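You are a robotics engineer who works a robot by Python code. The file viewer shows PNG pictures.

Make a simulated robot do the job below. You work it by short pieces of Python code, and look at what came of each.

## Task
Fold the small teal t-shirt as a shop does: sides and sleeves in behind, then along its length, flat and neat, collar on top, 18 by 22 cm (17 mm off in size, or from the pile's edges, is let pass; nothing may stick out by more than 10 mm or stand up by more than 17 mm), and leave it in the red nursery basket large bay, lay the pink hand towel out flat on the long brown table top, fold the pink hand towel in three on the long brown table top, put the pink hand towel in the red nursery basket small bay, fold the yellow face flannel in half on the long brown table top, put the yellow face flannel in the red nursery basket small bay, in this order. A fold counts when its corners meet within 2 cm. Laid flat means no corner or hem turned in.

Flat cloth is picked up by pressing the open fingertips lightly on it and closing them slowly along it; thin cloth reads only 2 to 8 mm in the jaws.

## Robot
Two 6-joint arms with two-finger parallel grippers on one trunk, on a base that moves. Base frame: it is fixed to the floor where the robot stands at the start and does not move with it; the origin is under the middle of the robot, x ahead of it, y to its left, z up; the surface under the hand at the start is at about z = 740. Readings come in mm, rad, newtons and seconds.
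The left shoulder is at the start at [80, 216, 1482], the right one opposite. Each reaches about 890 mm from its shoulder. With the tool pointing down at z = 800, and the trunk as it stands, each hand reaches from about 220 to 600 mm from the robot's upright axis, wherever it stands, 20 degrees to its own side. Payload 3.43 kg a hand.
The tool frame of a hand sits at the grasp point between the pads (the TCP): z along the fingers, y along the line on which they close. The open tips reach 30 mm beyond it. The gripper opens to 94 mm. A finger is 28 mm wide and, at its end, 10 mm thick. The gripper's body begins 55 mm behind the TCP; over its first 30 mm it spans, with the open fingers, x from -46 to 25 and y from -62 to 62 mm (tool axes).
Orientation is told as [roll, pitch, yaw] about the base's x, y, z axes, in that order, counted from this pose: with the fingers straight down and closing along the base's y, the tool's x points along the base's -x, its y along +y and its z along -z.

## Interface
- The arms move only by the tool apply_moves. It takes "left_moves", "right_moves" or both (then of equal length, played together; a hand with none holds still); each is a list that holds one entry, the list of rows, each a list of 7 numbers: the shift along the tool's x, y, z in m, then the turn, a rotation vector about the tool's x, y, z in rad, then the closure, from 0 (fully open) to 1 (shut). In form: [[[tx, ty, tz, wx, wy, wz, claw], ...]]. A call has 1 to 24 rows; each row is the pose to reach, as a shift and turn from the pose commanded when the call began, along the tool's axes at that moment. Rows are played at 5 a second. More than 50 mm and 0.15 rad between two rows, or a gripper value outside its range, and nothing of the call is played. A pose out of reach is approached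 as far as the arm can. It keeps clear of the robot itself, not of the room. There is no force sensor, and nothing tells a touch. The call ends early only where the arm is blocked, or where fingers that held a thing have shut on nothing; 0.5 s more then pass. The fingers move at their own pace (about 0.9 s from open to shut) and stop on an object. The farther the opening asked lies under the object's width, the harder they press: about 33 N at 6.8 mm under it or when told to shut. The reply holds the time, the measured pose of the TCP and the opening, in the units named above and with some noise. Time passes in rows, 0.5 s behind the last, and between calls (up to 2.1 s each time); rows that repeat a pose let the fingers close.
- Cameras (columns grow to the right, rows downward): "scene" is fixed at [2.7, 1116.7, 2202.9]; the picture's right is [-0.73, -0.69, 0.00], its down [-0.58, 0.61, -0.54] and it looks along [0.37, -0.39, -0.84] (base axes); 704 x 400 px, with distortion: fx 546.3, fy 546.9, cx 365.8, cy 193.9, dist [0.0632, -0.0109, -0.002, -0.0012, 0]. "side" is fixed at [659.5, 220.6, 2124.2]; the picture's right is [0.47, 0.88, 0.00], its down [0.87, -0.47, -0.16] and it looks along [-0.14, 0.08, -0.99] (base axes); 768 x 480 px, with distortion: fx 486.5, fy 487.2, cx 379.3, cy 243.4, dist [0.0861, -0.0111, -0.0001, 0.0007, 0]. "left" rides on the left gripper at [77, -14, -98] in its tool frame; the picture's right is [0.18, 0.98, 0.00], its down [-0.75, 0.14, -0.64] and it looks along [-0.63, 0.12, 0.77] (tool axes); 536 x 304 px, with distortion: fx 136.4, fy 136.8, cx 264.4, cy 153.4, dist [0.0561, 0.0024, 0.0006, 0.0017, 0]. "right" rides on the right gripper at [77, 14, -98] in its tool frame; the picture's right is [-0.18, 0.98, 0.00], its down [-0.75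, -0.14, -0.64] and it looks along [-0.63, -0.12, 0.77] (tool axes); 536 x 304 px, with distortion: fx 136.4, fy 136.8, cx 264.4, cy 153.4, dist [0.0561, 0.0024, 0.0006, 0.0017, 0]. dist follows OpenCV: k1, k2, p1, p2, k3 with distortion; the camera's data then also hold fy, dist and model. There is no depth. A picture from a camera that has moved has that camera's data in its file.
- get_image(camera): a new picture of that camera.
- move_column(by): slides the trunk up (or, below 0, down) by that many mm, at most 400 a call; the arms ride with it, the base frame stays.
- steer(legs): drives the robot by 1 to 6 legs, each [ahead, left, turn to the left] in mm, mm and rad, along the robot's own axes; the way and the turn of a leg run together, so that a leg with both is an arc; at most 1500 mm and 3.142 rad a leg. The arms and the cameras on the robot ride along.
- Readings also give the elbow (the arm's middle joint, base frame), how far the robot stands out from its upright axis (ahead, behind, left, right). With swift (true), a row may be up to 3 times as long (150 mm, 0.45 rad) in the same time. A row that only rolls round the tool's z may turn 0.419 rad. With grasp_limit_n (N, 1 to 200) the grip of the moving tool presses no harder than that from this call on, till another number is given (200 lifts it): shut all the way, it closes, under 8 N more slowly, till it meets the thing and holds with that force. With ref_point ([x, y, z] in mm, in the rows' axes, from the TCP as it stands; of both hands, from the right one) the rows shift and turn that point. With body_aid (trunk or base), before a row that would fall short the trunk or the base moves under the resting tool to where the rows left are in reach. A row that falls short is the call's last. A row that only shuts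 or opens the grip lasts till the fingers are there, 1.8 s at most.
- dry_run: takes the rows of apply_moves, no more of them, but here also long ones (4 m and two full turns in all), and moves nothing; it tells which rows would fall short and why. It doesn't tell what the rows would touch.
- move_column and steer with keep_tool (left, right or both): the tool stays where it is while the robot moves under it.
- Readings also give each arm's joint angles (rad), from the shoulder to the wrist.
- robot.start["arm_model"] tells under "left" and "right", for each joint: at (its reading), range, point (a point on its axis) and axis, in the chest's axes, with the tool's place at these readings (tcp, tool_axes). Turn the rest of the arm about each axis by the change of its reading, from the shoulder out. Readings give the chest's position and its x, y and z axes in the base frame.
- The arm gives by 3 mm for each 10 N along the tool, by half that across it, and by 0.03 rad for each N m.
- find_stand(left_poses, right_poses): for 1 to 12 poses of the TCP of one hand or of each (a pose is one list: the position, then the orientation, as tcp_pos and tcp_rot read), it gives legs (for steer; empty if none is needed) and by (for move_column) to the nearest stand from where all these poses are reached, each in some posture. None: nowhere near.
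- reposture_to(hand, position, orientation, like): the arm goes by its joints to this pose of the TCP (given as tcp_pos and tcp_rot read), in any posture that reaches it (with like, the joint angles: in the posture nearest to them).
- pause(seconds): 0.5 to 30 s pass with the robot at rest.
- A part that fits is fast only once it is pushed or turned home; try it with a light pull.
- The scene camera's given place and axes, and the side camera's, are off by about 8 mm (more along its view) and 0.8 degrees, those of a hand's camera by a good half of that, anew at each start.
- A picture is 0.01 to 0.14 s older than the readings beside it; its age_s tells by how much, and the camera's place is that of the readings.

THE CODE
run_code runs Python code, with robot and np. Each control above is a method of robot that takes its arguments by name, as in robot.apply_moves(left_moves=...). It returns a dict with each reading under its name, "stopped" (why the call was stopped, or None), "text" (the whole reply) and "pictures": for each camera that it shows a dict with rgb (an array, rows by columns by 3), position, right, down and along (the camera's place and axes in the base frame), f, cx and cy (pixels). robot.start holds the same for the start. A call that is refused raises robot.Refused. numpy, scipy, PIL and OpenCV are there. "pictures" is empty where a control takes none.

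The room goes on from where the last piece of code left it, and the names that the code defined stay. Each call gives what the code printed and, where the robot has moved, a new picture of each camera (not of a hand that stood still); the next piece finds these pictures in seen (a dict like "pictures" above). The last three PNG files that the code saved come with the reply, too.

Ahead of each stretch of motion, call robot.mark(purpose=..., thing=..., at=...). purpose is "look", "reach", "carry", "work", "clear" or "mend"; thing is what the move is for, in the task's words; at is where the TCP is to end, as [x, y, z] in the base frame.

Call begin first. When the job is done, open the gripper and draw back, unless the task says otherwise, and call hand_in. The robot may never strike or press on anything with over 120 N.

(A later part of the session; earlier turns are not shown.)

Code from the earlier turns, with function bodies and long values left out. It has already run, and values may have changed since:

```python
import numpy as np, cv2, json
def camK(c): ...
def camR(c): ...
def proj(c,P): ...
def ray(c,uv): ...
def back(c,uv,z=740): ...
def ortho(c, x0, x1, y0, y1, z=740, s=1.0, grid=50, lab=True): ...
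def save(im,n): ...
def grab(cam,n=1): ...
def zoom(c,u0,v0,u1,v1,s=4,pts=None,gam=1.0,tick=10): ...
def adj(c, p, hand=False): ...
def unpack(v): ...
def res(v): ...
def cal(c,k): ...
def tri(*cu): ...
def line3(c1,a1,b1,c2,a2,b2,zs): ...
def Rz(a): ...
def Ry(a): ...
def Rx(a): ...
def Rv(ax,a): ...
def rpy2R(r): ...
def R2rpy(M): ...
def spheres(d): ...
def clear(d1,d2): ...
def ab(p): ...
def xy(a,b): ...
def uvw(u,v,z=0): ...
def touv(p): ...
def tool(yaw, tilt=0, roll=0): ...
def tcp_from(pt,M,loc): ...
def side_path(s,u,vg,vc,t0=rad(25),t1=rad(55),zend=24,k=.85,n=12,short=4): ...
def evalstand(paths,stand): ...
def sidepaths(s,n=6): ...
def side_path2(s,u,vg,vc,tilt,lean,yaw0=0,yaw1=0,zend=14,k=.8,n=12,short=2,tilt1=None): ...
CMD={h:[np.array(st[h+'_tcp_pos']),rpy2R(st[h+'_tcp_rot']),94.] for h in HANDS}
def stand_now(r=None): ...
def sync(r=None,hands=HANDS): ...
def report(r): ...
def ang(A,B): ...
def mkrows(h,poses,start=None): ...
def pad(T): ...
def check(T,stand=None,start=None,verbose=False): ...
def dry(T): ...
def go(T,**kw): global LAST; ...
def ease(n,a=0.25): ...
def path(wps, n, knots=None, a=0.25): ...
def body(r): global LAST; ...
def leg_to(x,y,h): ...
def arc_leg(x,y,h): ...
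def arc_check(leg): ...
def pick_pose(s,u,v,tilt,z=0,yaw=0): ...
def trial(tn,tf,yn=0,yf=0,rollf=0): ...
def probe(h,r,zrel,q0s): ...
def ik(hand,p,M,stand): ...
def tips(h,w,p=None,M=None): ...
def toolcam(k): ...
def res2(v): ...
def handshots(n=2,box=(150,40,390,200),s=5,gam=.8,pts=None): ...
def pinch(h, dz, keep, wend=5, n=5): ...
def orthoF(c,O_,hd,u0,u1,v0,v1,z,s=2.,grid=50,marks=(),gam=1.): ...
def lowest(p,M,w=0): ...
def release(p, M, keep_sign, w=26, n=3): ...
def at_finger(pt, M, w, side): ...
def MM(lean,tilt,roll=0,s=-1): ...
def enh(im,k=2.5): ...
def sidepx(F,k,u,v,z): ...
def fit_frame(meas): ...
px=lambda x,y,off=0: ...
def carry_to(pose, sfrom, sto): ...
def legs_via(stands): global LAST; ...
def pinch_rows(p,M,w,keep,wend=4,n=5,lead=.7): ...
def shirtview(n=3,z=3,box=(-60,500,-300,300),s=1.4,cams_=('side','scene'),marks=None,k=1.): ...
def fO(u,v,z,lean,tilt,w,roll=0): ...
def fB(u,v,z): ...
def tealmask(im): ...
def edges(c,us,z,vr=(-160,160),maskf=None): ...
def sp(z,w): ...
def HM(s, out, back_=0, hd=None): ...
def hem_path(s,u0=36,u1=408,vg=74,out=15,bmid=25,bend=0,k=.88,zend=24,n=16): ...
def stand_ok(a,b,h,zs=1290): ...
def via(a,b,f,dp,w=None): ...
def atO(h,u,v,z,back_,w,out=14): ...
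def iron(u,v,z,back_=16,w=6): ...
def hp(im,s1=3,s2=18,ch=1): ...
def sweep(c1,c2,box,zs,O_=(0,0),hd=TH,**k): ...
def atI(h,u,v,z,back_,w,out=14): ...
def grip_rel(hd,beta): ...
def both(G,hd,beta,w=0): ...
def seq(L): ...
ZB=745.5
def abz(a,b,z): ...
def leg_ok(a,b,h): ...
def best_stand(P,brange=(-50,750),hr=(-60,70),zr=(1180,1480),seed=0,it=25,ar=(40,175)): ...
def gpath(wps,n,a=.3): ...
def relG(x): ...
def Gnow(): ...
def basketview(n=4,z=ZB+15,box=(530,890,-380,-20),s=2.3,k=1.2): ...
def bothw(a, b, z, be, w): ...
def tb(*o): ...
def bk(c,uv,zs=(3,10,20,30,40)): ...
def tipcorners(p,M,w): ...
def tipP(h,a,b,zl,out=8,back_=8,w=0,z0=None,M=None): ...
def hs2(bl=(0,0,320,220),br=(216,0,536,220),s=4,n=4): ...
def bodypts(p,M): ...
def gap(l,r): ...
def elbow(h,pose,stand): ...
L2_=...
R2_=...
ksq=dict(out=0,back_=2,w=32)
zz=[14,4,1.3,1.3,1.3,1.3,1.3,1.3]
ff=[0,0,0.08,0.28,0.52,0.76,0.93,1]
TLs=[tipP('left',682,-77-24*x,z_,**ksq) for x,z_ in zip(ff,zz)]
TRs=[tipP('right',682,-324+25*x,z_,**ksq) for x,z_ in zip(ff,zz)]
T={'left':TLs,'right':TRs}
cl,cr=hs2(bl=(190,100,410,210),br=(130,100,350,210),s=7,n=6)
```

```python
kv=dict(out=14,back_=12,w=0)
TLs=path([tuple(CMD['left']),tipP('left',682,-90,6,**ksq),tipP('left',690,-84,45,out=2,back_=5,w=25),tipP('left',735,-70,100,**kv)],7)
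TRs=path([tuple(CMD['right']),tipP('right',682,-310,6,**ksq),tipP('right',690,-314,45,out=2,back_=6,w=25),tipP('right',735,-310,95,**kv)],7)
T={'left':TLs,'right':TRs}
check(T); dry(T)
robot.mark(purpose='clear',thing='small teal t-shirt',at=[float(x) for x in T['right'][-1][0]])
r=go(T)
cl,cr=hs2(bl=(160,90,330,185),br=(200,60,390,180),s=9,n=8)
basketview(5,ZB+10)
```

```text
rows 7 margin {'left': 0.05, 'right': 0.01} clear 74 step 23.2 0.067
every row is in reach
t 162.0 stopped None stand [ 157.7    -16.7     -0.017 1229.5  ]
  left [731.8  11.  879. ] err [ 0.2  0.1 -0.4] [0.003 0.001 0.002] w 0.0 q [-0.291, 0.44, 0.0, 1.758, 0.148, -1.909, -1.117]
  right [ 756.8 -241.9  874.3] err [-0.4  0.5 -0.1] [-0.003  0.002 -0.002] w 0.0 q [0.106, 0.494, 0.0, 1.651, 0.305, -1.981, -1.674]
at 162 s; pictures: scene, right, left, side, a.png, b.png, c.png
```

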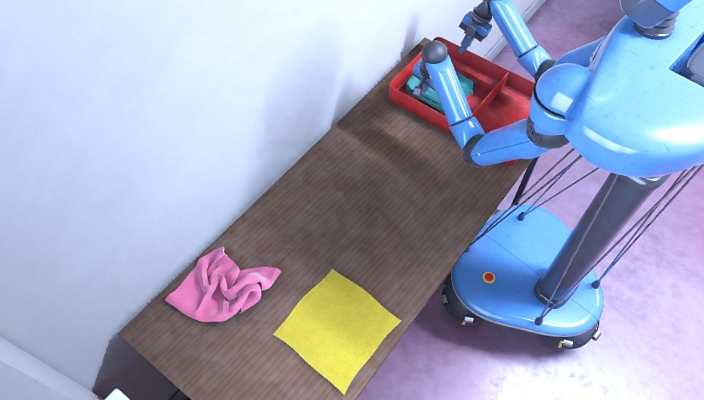

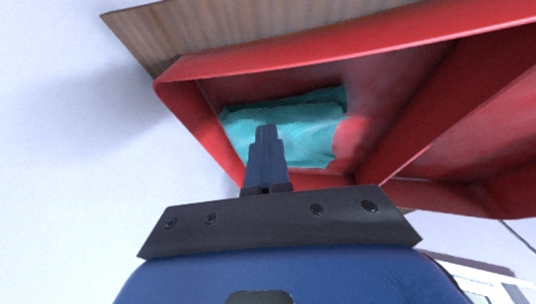

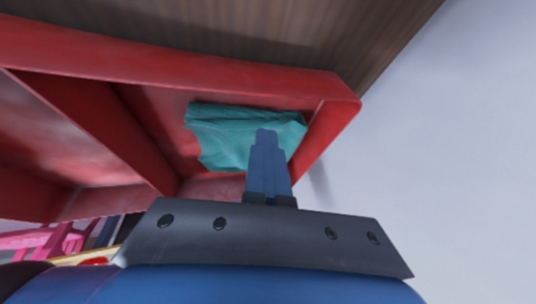

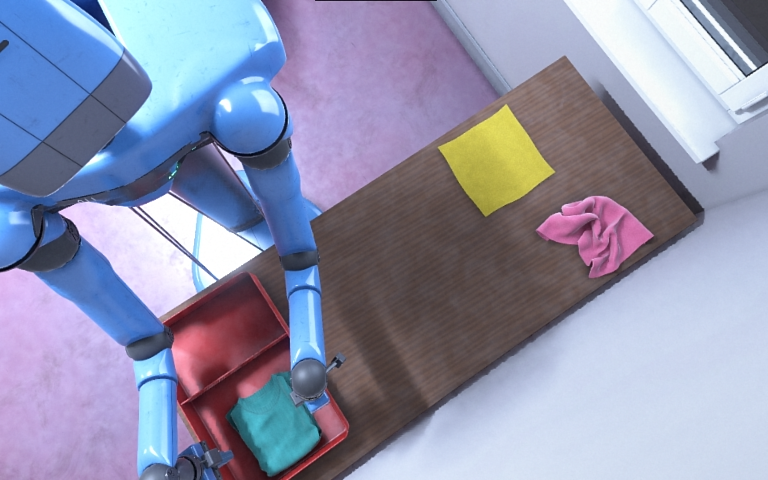

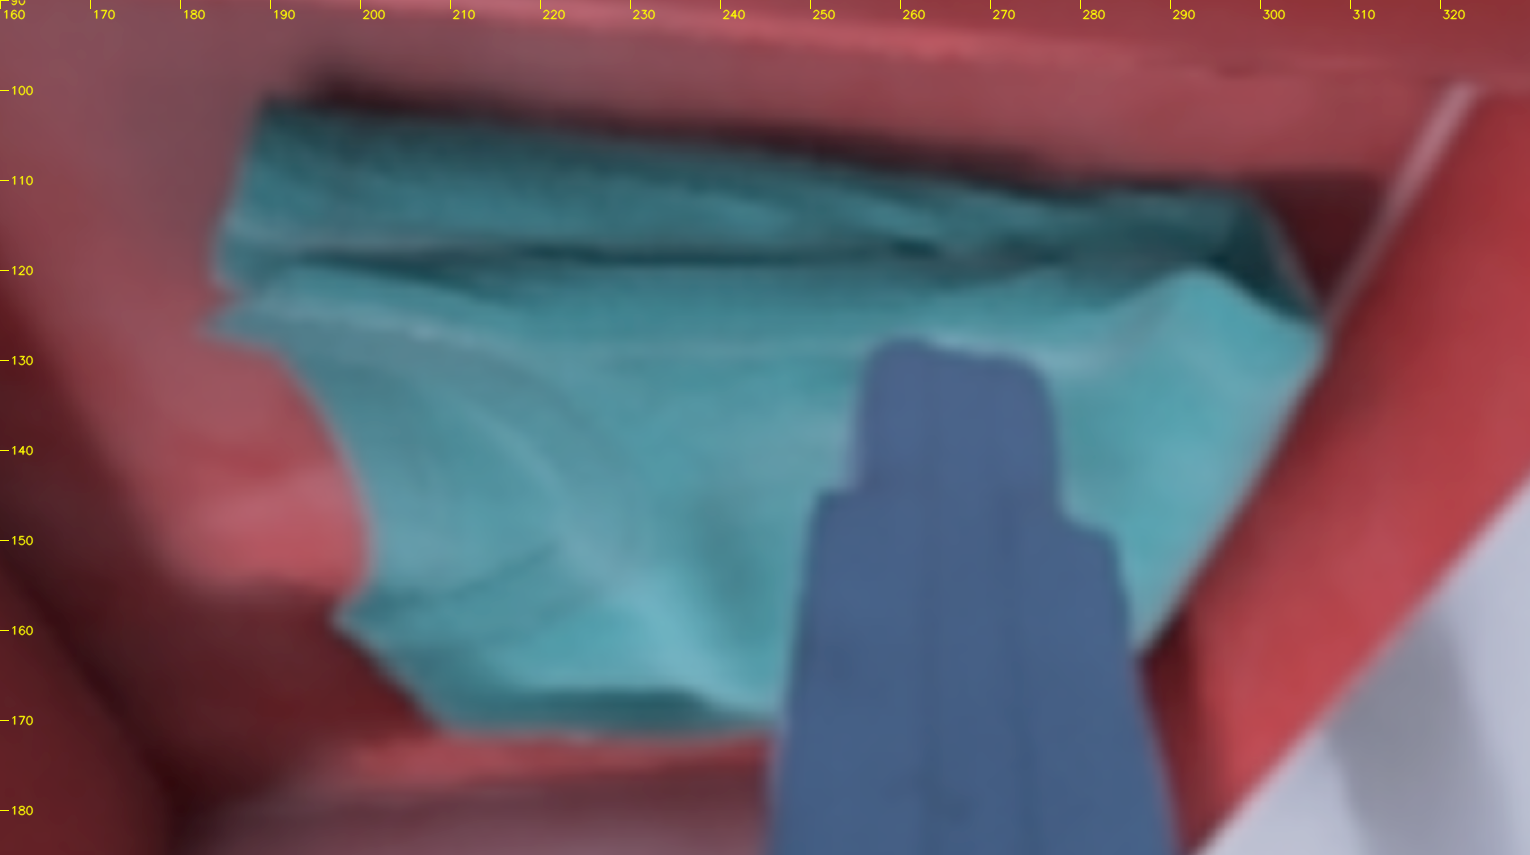

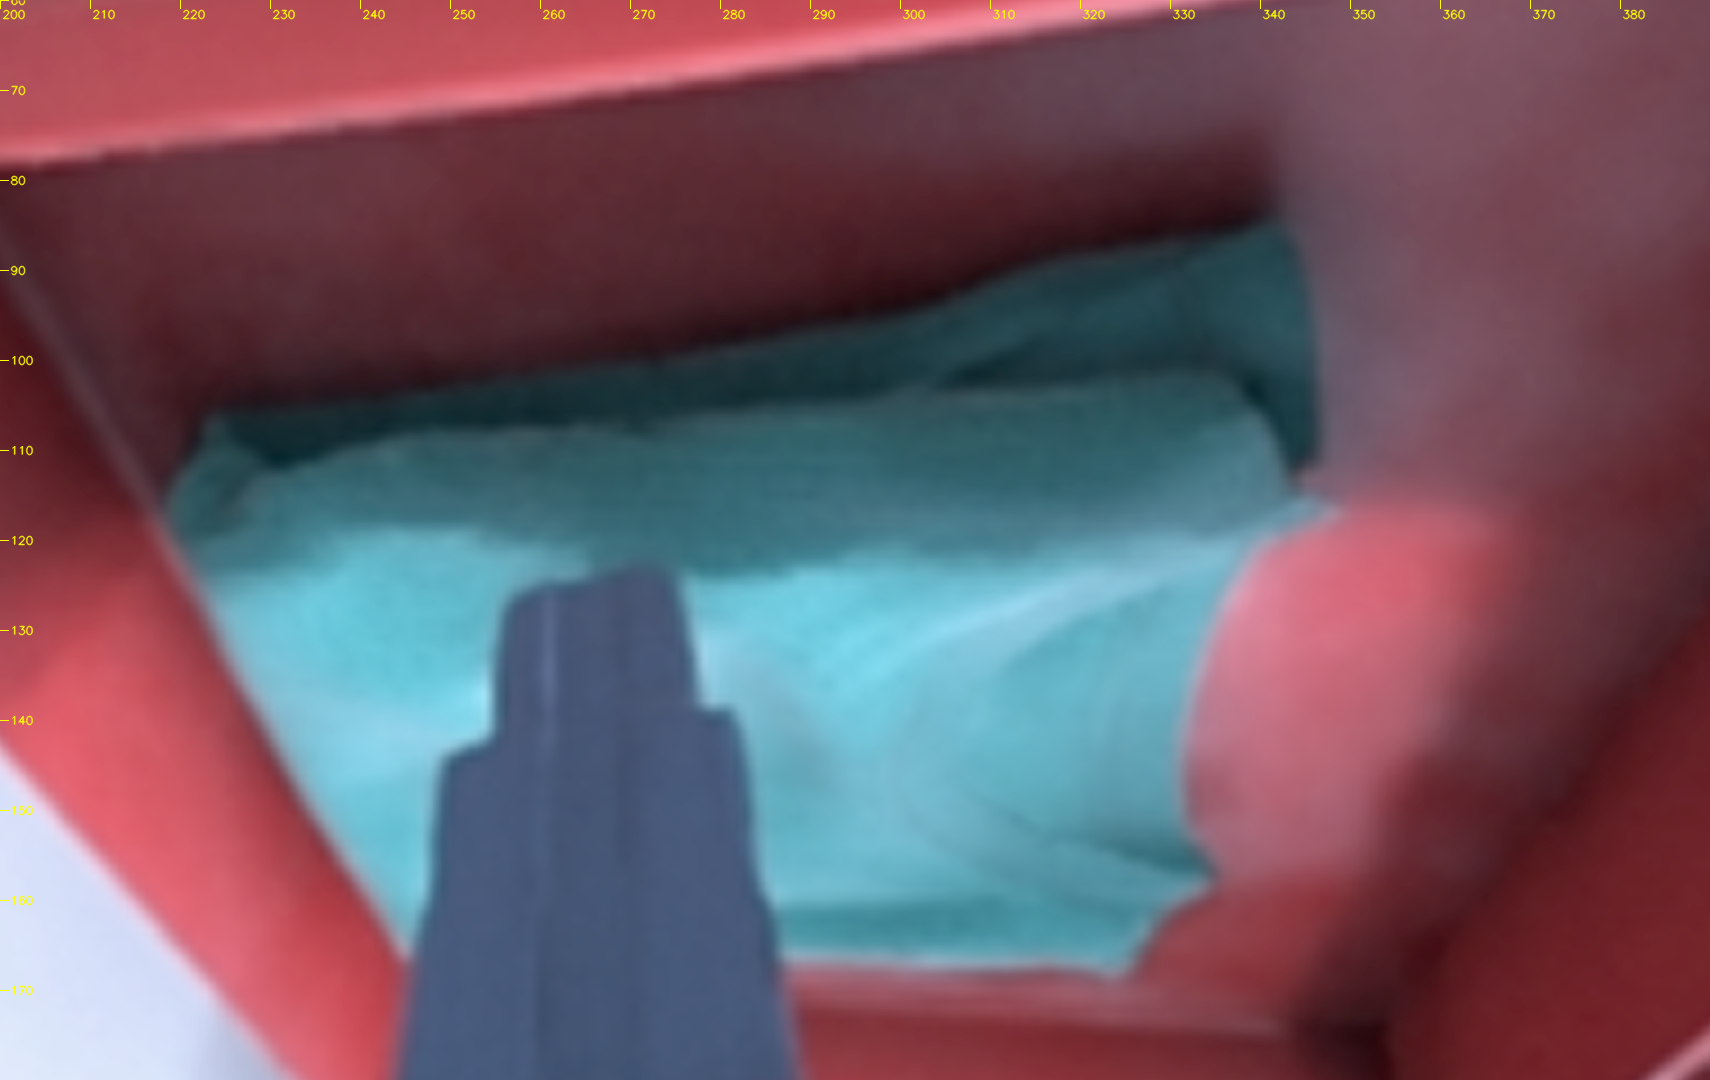

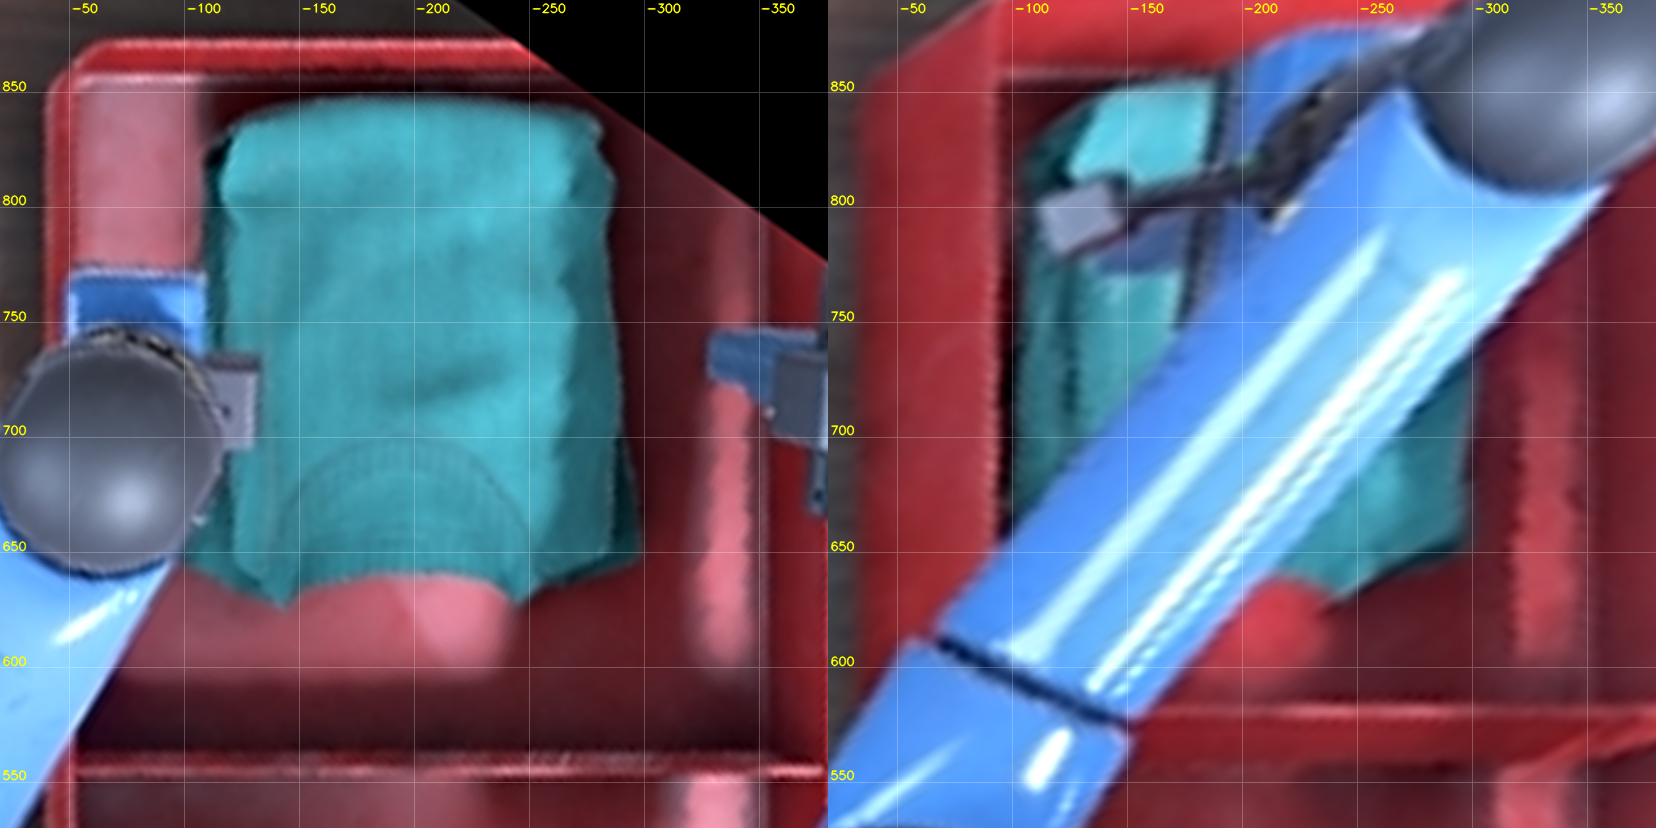

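```python
cs=cal(grab('side',8),'side'); cc=cal(grab('scene',8),'scene')
print('L hem',tb((cl,(189.5,101)),(cr,(324,168.5))))
print('L hem',tb((cl,(186,114)),(cr,(324,168.5))))
print('L hem',tb((cl,(187.5,107)),(cr,(324,168.5))))
print('R hem',tb((cr,(342,85)),(cs,(226.3,415.5))))
print('R hem',tb((cr,(345,91)),(cs,(226.3,415.5))))
for uv in [(189.5,101),(187.5,107),(185.5,114),(183.5,120),(182.5,126.5),(190,119.5)]: print('L',uv,bk(cl,uv,(2,8,14,20)))
for uv in [(342,85),(345,91),(346,100),(346,111),(337,102)]: print('R',uv,bk(cr,uv,(2,8,14,20)))
for uv in [(324,168.5),(315,167.5),(300,167),(288,166.5),(245,167)]: print('Lsil',uv,bk(cr,uv,(14,20,26,32)))
for uv in [(210,171.5),(230,172),(244,171),(287,162)]: print('Rsil',uv,bk(cl,uv,(14,20,26,32)))
save(zoom(cs,218,362,330,480,10,gam=0.8),'c.png')
save(zoom(cc,400,55,490,125,13,gam=0.7),'a.png')
```

```text
L hem (array([645.1, -95. ]), np.float64(13.6), [np.float64(2.8), np.float64(1.6)])
L hem (array([ 643.2, -108.8]), np.float64(22.8), [np.float64(1.0), np.float64(0.6)])
L hem (array([ 644. , -101.3]), np.float64(17.8), [np.float64(0.9), np.float64(0.5)])
R hem (array([ 648.8, -297.4]), np.float64(0.4), [np.float64(0.5), np.float64(0.2)])
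R hem (array([ 647.5, -294.6]), np.float64(10.7), [np.float64(0.9), np.float64(0.4)])
L (189.5, 101) [(2, ([645, -102],)), (8, ([647, -98],)), (14, ([649, -94],)), (20, ([651, -90],))]
L (187.5, 107) [(2, ([640, -113],)), (8, ([642, -108],)), (14, ([644, -104],)), (20, ([646, -99],))]
L (185.5, 114) [(2, ([634, -126],)), (8, ([636, -121],)), (14, ([638, -116],)), (20, ([640, -112],))]
L (183.5, 120) [(2, ([628, -139],)), (8, ([630, -133],)), (14, ([633, -128],)), (20, ([635, -123],))]
L (182.5, 126.5) [(2, ([623, -153],)), (8, ([625, -148],)), (14, ([628, -142],)), (20, ([630, -136],))]
L (190, 119.5) [(2, ([638, -137],)), (8, ([640, -132],)), (14, ([642, -127],)), (20, ([644, -121],))]
R (342, 85) [(2, ([650, -298],)), (8, ([651, -302],)), (14, ([653, -305],)), (20, ([655, -309],))]
R (345, 91) [(2, ([644, -289],)), (8, ([646, -293],)), (14, ([647, -297],)), (20, ([649, -301],))]
R (346, 100) [(2, ([639, -275],)), (8, ([641, -279],)), (14, ([643, -284],)), (20, ([645, -288],))]
R (346, 111) [(2, ([634, -256],)), (8, ([636, -260],)), (14, ([638, -265],)), (20, ([640, -270],))]
R (337, 102) [(2, ([650, -273],)), (8, ([652, -277],)), (14, ([653, -282],)), (20, ([655, -286],))]
Lsil (324, 168.5) [(14, ([642, -94],)), (20, ([644, -105],)), (26, ([646, -115],)), (32, ([647, -126],))]
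Lsil (315, 167.5) [(14, ([662, -97],)), (20, ([664, -107],)), (26, ([665, -118],)), (32, ([666, -128],))]
Lsil (300, 167) [(14, ([698, -95],)), (20, ([698, -106],)), (26, ([698, -116],)), (32, ([699, -127],))]
Lsil (288, 166.5) [(14, ([729, -95],)), (20, ([728, -105],)), (26, ([727, -116],)), (32, ([726, -126],))]
Lsil (245, 167) [(14, ([855, -79],)), (20, ([850, -90],)), (26, ([845, -101],)), (32, ([840, -112],))]
Rsil (210, 171.5) [(14, ([649, -295],)), (20, ([651, -285],)), (26, ([653, -274],)), (32, ([654, -263],))]
Rsil (230, 172) [(14, ([698, -305],)), (20, ([698, -294],)), (26, ([698, -282],)), (32, ([698, -271],))]
Rsil (244, 171) [(14, ([736, -304],)), (20, ([735, -293],)), (26, ([733, -282],)), (32, ([732, -271],))]
Rsil (287, 162) [(14, ([851, -266],)), (20, ([846, -257],)), (26, ([841, -247],)), (32, ([836, -237],))]
at 162 s; pictures: c.png, a.png
```

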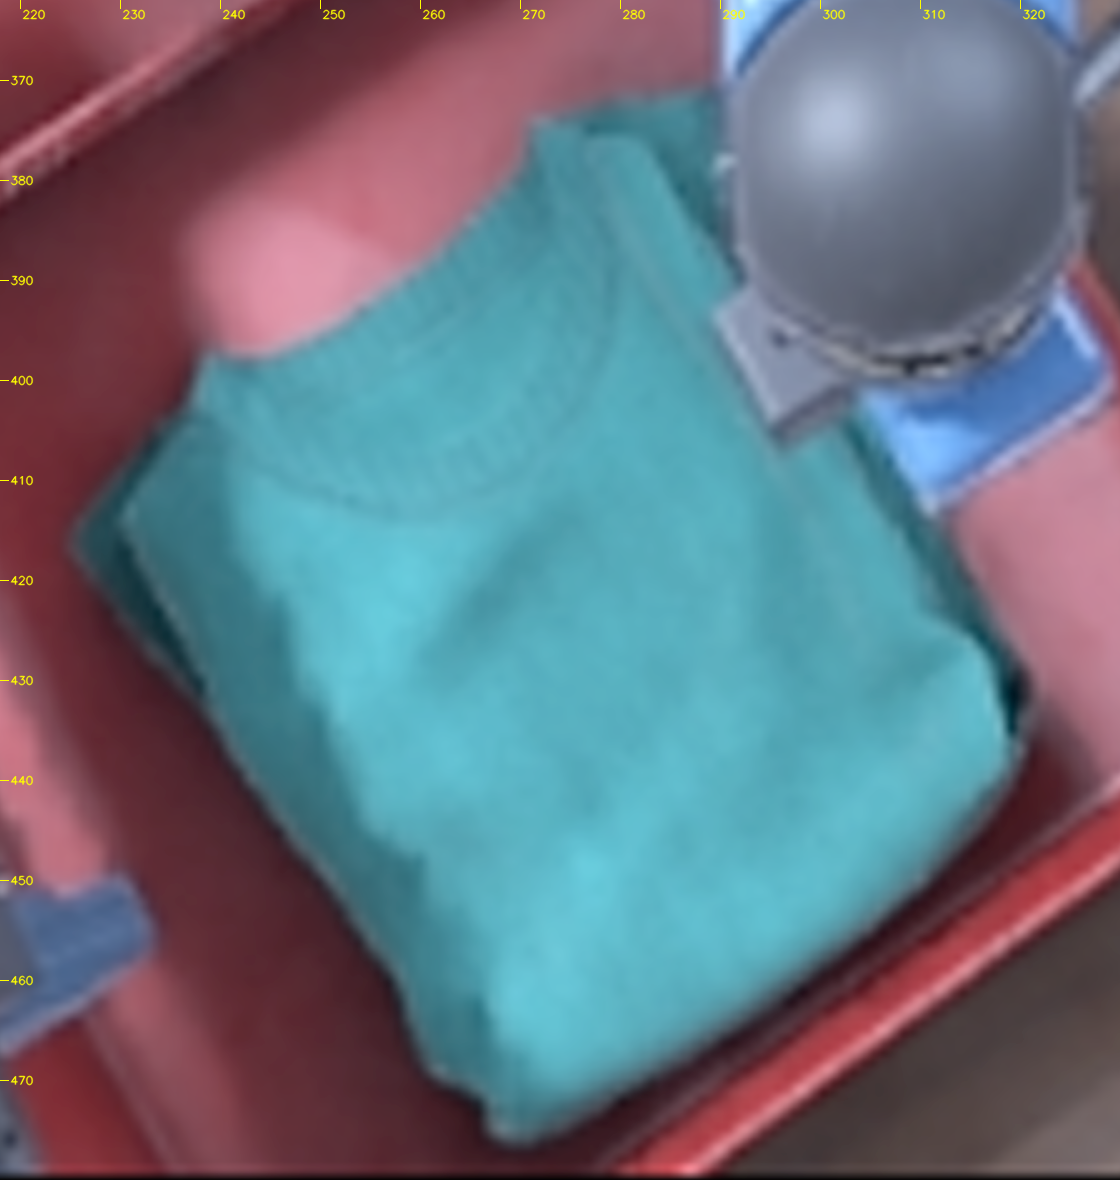

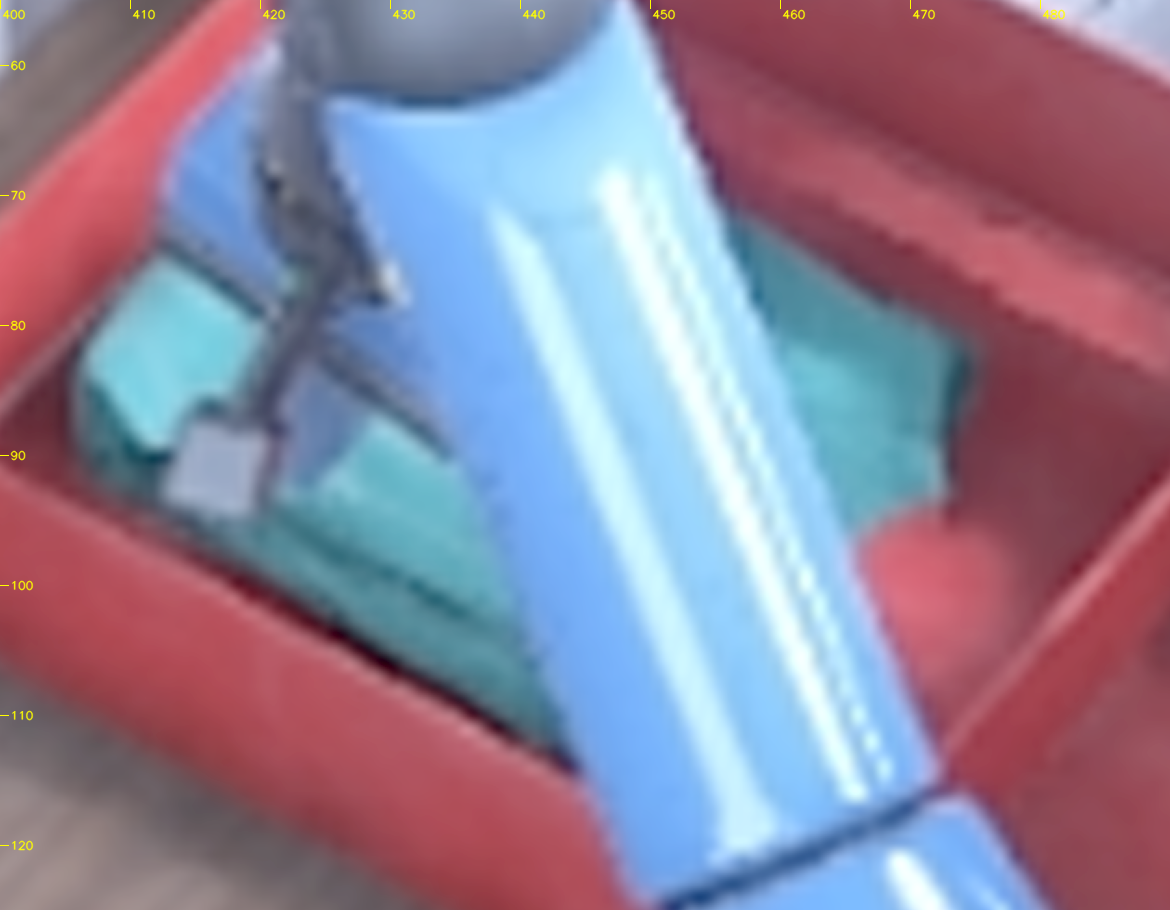

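```python
S=stand_now()
poses={'Rpinch':('right',tipP('right',634,-157,0,out=0,back_=4,w=26)),'Rhover':('right',tipP('right',634,-157,45,out=4,back_=4,w=26)),
'Rdog':('right',tipP('right',695,-236,66,out=20,back_=4)),'Lpinch':('left',tipP('left',634,-126,0,out=0,back_=4,w=26)),'Llift':('left',tipP('left',640,-150,45,out=8,back_=4)),
'Lend':('left',tipP('left',655,-182,8,out=15,back_=4)),'Lhov':('left',tipP('left',680,-60,110,out=12,back_=10)),
'Lpinch2':('left',tipP('left',634,-236,0,out=0,back_=4,w=26)),'Ldog':('left',tipP('left',695,-160,66,out=20,back_=4)),'Rpinch2':('right',tipP('right',638,-268,0,out=0,back_=4,w=26)),'Rend':('right',tipP('right',655,-222,8,out=15,back_=4)),
'Lfold':('left',tipP('left',832,-146,8,out=14,back_=14)),'Rfold':('right',tipP('right',832,-254,8,out=14,back_=14))}
for dz in (0,60,90,120):
    St=(S[0],S[1],S[2],S[3]+dz)
    print(dz,{k:round(float(ik(h,p[0],p[1],St)[1]),2) for k,(h,p) in poses.items()},stand_ok(*ab(S[:2]),S[2],S[3]+dz))
print(gap(poses['Lend'][1],poses['Rdog'][1])); check({'left':[poses['Lend'][1]],'right':[poses['Rdog'][1]]},stand=(S[0],S[1],S[2],S[3]+90))
# divider height
save(zoom(cl,60,50,220,215,7,gam=0.7),'a.png'); save(zoom(cr,330,10,536,200,6,gam=0.7),'b.png')
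```

```text
0 {'Rpinch': 0.08, 'Rhover': -0.04, 'Rdog': -0.02, 'Lpinch': 0.12, 'Llift': 0.08, 'Lend': 0.29, 'Lhov': -0.04, 'Lpinch2': 0.25, 'Ldog': 0.2, 'Rpinch2': 0.07, 'Rend': 0.08, 'Lfold': 0.3, 'Rfold': 0.36} 46.23075163138299
60 {'Rpinch': 0.26, 'Rhover': 0.13, 'Rdog': 0.13, 'Lpinch': 0.3, 'Llift': 0.25, 'Lend': 0.44, 'Lhov': 0.13, 'Lpinch2': 0.25, 'Ldog': 0.36, 'Rpinch2': 0.25, 'Rend': 0.25, 'Lfold': 0.13, 'Rfold': 0.18} 38.34109372824514
90 {'Rpinch': 0.35, 'Rhover': 0.22, 'Rdog': 0.21, 'Lpinch': 0.39, 'Llift': 0.34, 'Lend': 0.44, 'Lhov': 0.22, 'Lpinch2': 0.24, 'Ldog': 0.44, 'Rpinch2': 0.35, 'Rend': 0.34, 'Lfold': 0.03, 'Rfold': 0.08} 34.7741621749106
120 {'Rpinch': 0.44, 'Rhover': 0.31, 'Rdog': 0.3, 'Lpinch': 0.41, 'Llift': 0.43, 'Lend': 0.44, 'Lhov': 0.31, 'Lpinch2': 0.13, 'Ldog': 0.53, 'Rpinch2': 0.44, 'Rend': 0.43, 'Lfold': -0.07, 'Rfold': -0.02} 31.427979351024305
32
rows 1 margin {'left': 0.44, 'right': 0.21} clear 11 step 163.7 0.174
at 162 s; pictures: a.png, b.png
```

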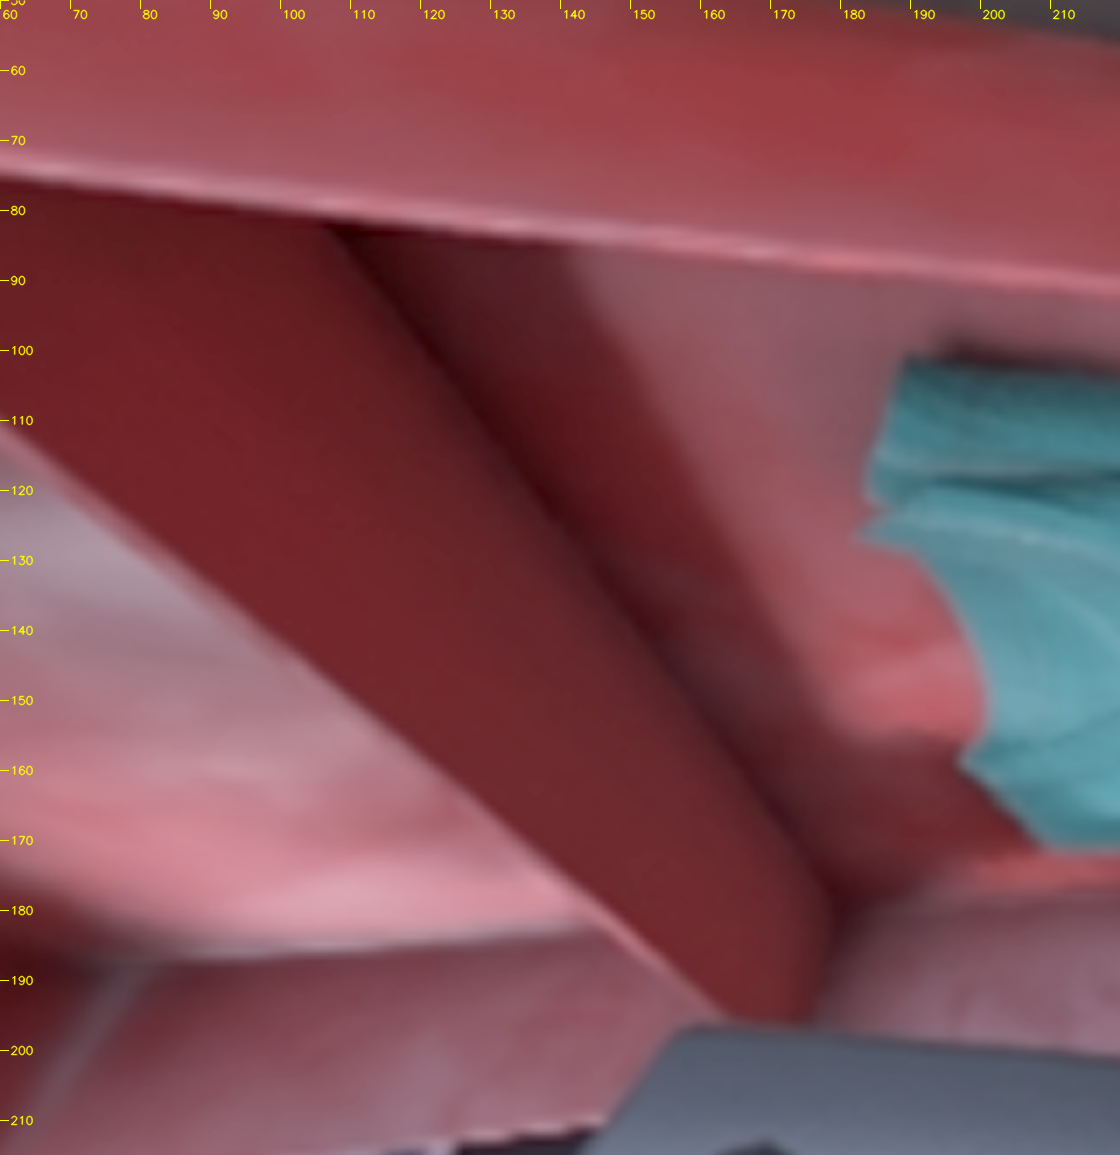

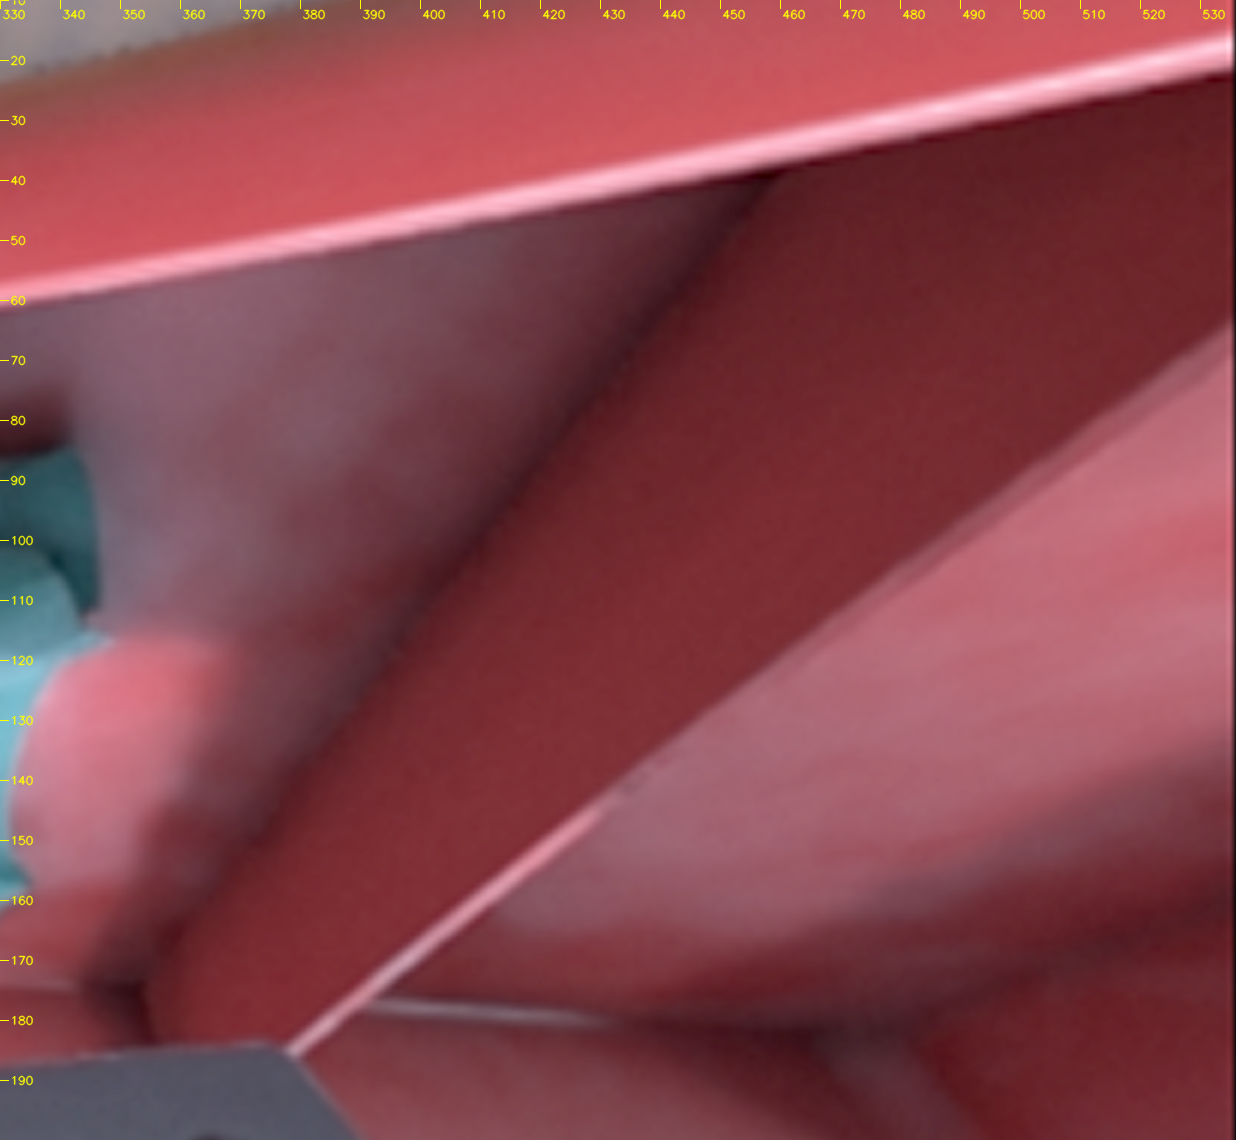

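```python
for uv in [(430,142),(500,89)]: print(bk(cr,uv,(65,70,75,80)))
for uv in [(100,143.5),(140,177)]: print(bk(cl,uv,(65,70,75,80)))
print('L tip',tb((cs,(271.3,374)),(cl,(182.5,126.5)),(cr,(335.5,157.5))))
print('R tip',tb((cs,(238,397.7)),(cl,(197,159)),(cr,(349,117))))
print('L sh',tb((cs,(282,376)),(cl,(192,119.5))))
print('L flap',tb((cs,(276.5,373.3)),(cl,(183.7,120.5))))
```

```text
[(65, ([563, -256],)), (70, ([568, -262],)), (75, ([574, -268],)), (80, ([579, -274],))]
[(65, ([563, -317],)), (70, ([568, -320],)), (75, ([573, -324],)), (80, ([578, -328],))]
[(65, ([561, -123],)), (70, ([566, -117],)), (75, ([571, -111],)), (80, ([577, -105],))]
[(65, ([559, -207],)), (70, ([564, -198],)), (75, ([570, -189],)), (80, ([575, -180],))]
L tip (array([ 626.3, -142.6]), np.float64(13.0), [np.float64(0.2), np.float64(0.7), np.float64(0.2)])
R tip (array([ 627.7, -247.6]), np.float64(6.7), [np.float64(0.2), np.float64(0.1), np.float64(0.5)])
L sh (array([ 646.8, -119.8]), np.float64(21.5), [np.float64(0.0), np.float64(0.1)])
L flap (array([ 632.2, -129.9]), np.float64(13.1), [np.float64(0.0), np.float64(0.0)])
at 162 s; pictures: none, as the robot has not moved
```

```python
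kp=dict(out=0,back_=6,w=28)
robot.mark(purpose='mend',thing='small teal t-shirt',at=[float(x) for x in tipP('right',631,-152,34,**kp)[0]])
body(robot.move_column(by=50))
TRs=path([tuple(CMD['right']),tipP('right',680,-225,105,out=8,back_=9,w=20),tipP('right',636,-160,62,out=2,back_=6,w=28),tipP('right',631,-152,32,**kp)],8)
TLs=path([tuple(CMD['left']),tipP('left',690,-5,125,out=16,back_=10,w=20)],8)
T={'left':TLs,'right':TRs}
check(T); print([gap(l,r_) for l,r_ in zip(TLs,TRs)]); dry(T)
```

```text
t 163.2 stopped None stand [ 157.9    -16.8     -0.017 1279.7  ]
  left [731.9  11.5 928.1] err [0. 0. 0.] [0. 0. 0.] w 0.0 q [-0.291, 0.44, 0.0, 1.758, 0.147, -1.908, -1.117]
  right [ 756.7 -242.2  923.5] err [0. 0. 0.] [0. 0. 0.] w 0.0 q [0.108, 0.492, 0.0, 1.653, 0.305, -1.979, -1.676]
[158.1, -15.7, -0.015] [-611.0, 229.0]
rows 8 margin {'left': 0.05, 'right': 0.02} clear 64 step 36.3 0.043
[182, 163, 145, 128, 108, 90, 82, 84]
every row is in reach
at 163 s; pictures: scene, right, left, side
```

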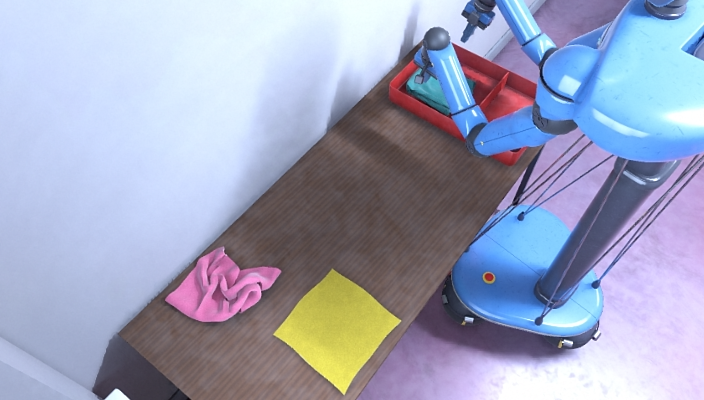

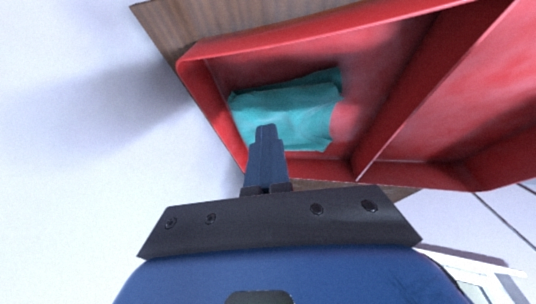

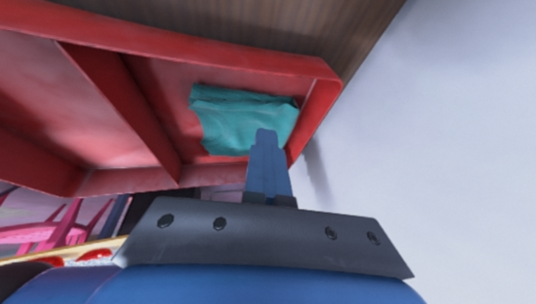

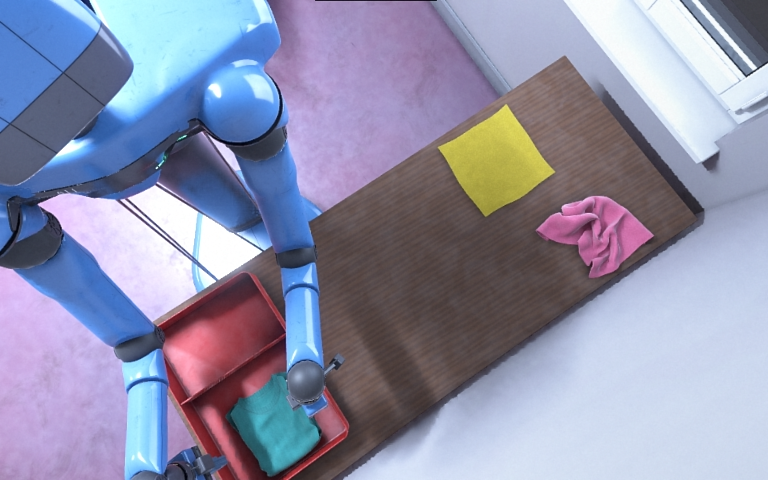

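```python
TLs=path([tuple(CMD['left']),tipP('left',688,-45,120,out=16,back_=11,w=26)],8)
T={'left':TLs,'right':TRs}
check(T); print([gap(l,r_) for l,r_ in zip(TLs,TRs)])
r=go(T)
cl,cr=hs2(bl=(170,90,330,190),br=(190,90,340,190),s=9,n=8)
for hh,c in (('r',cr),('l',cl)):
    print(hh,[np.round(proj(c,abz(a_,b_,ZB+z_)),1).tolist() for a_,b_,z_ in ((626.3,-142.6,13),(632,-130,13),(646.8,-120,21),(645,-138,4),(645,-166,4),(617,-138,0),(617,-166,0))])
```

```text
rows 8 margin {'left': 0.1, 'right': 0.02} clear 27 step 36.3 0.043
[179, 154, 131, 108, 82, 58, 45, 45]
t 166.1 stopped None stand [ 157.5    -16.7     -0.017 1279.7  ]
  left [682.5  31.8 902.7] err [-0.2 -0.3  0.7] [-0.007  0.003 -0.   ] w 27.0 q [-0.257, 0.276, 0.0, 1.916, 0.209, -1.906, -1.124]
  right [639.8 -88.3 811.3] err [-0.2 -0.2  1.5] [0.009 0.003 0.003] w 29.1 q [-0.37, 0.182, 0.0, 1.775, -0.019, -1.854, -1.326]
r [[273.7, 130.7], [270.7, 139.6], [260.3, 150.4], [260.5, 131.6], [255.6, 111.3], [281.9, 127.6], [279.4, 106.5]]
l [[217.0, 124.1], [219.5, 119.4], [227.3, 118.8], [226.9, 119.6], [227.5, 129.3], [212.0, 117.4], [213.8, 127.5]]
at 166 s; pictures: scene, right, left, side, a.png, b.png
```

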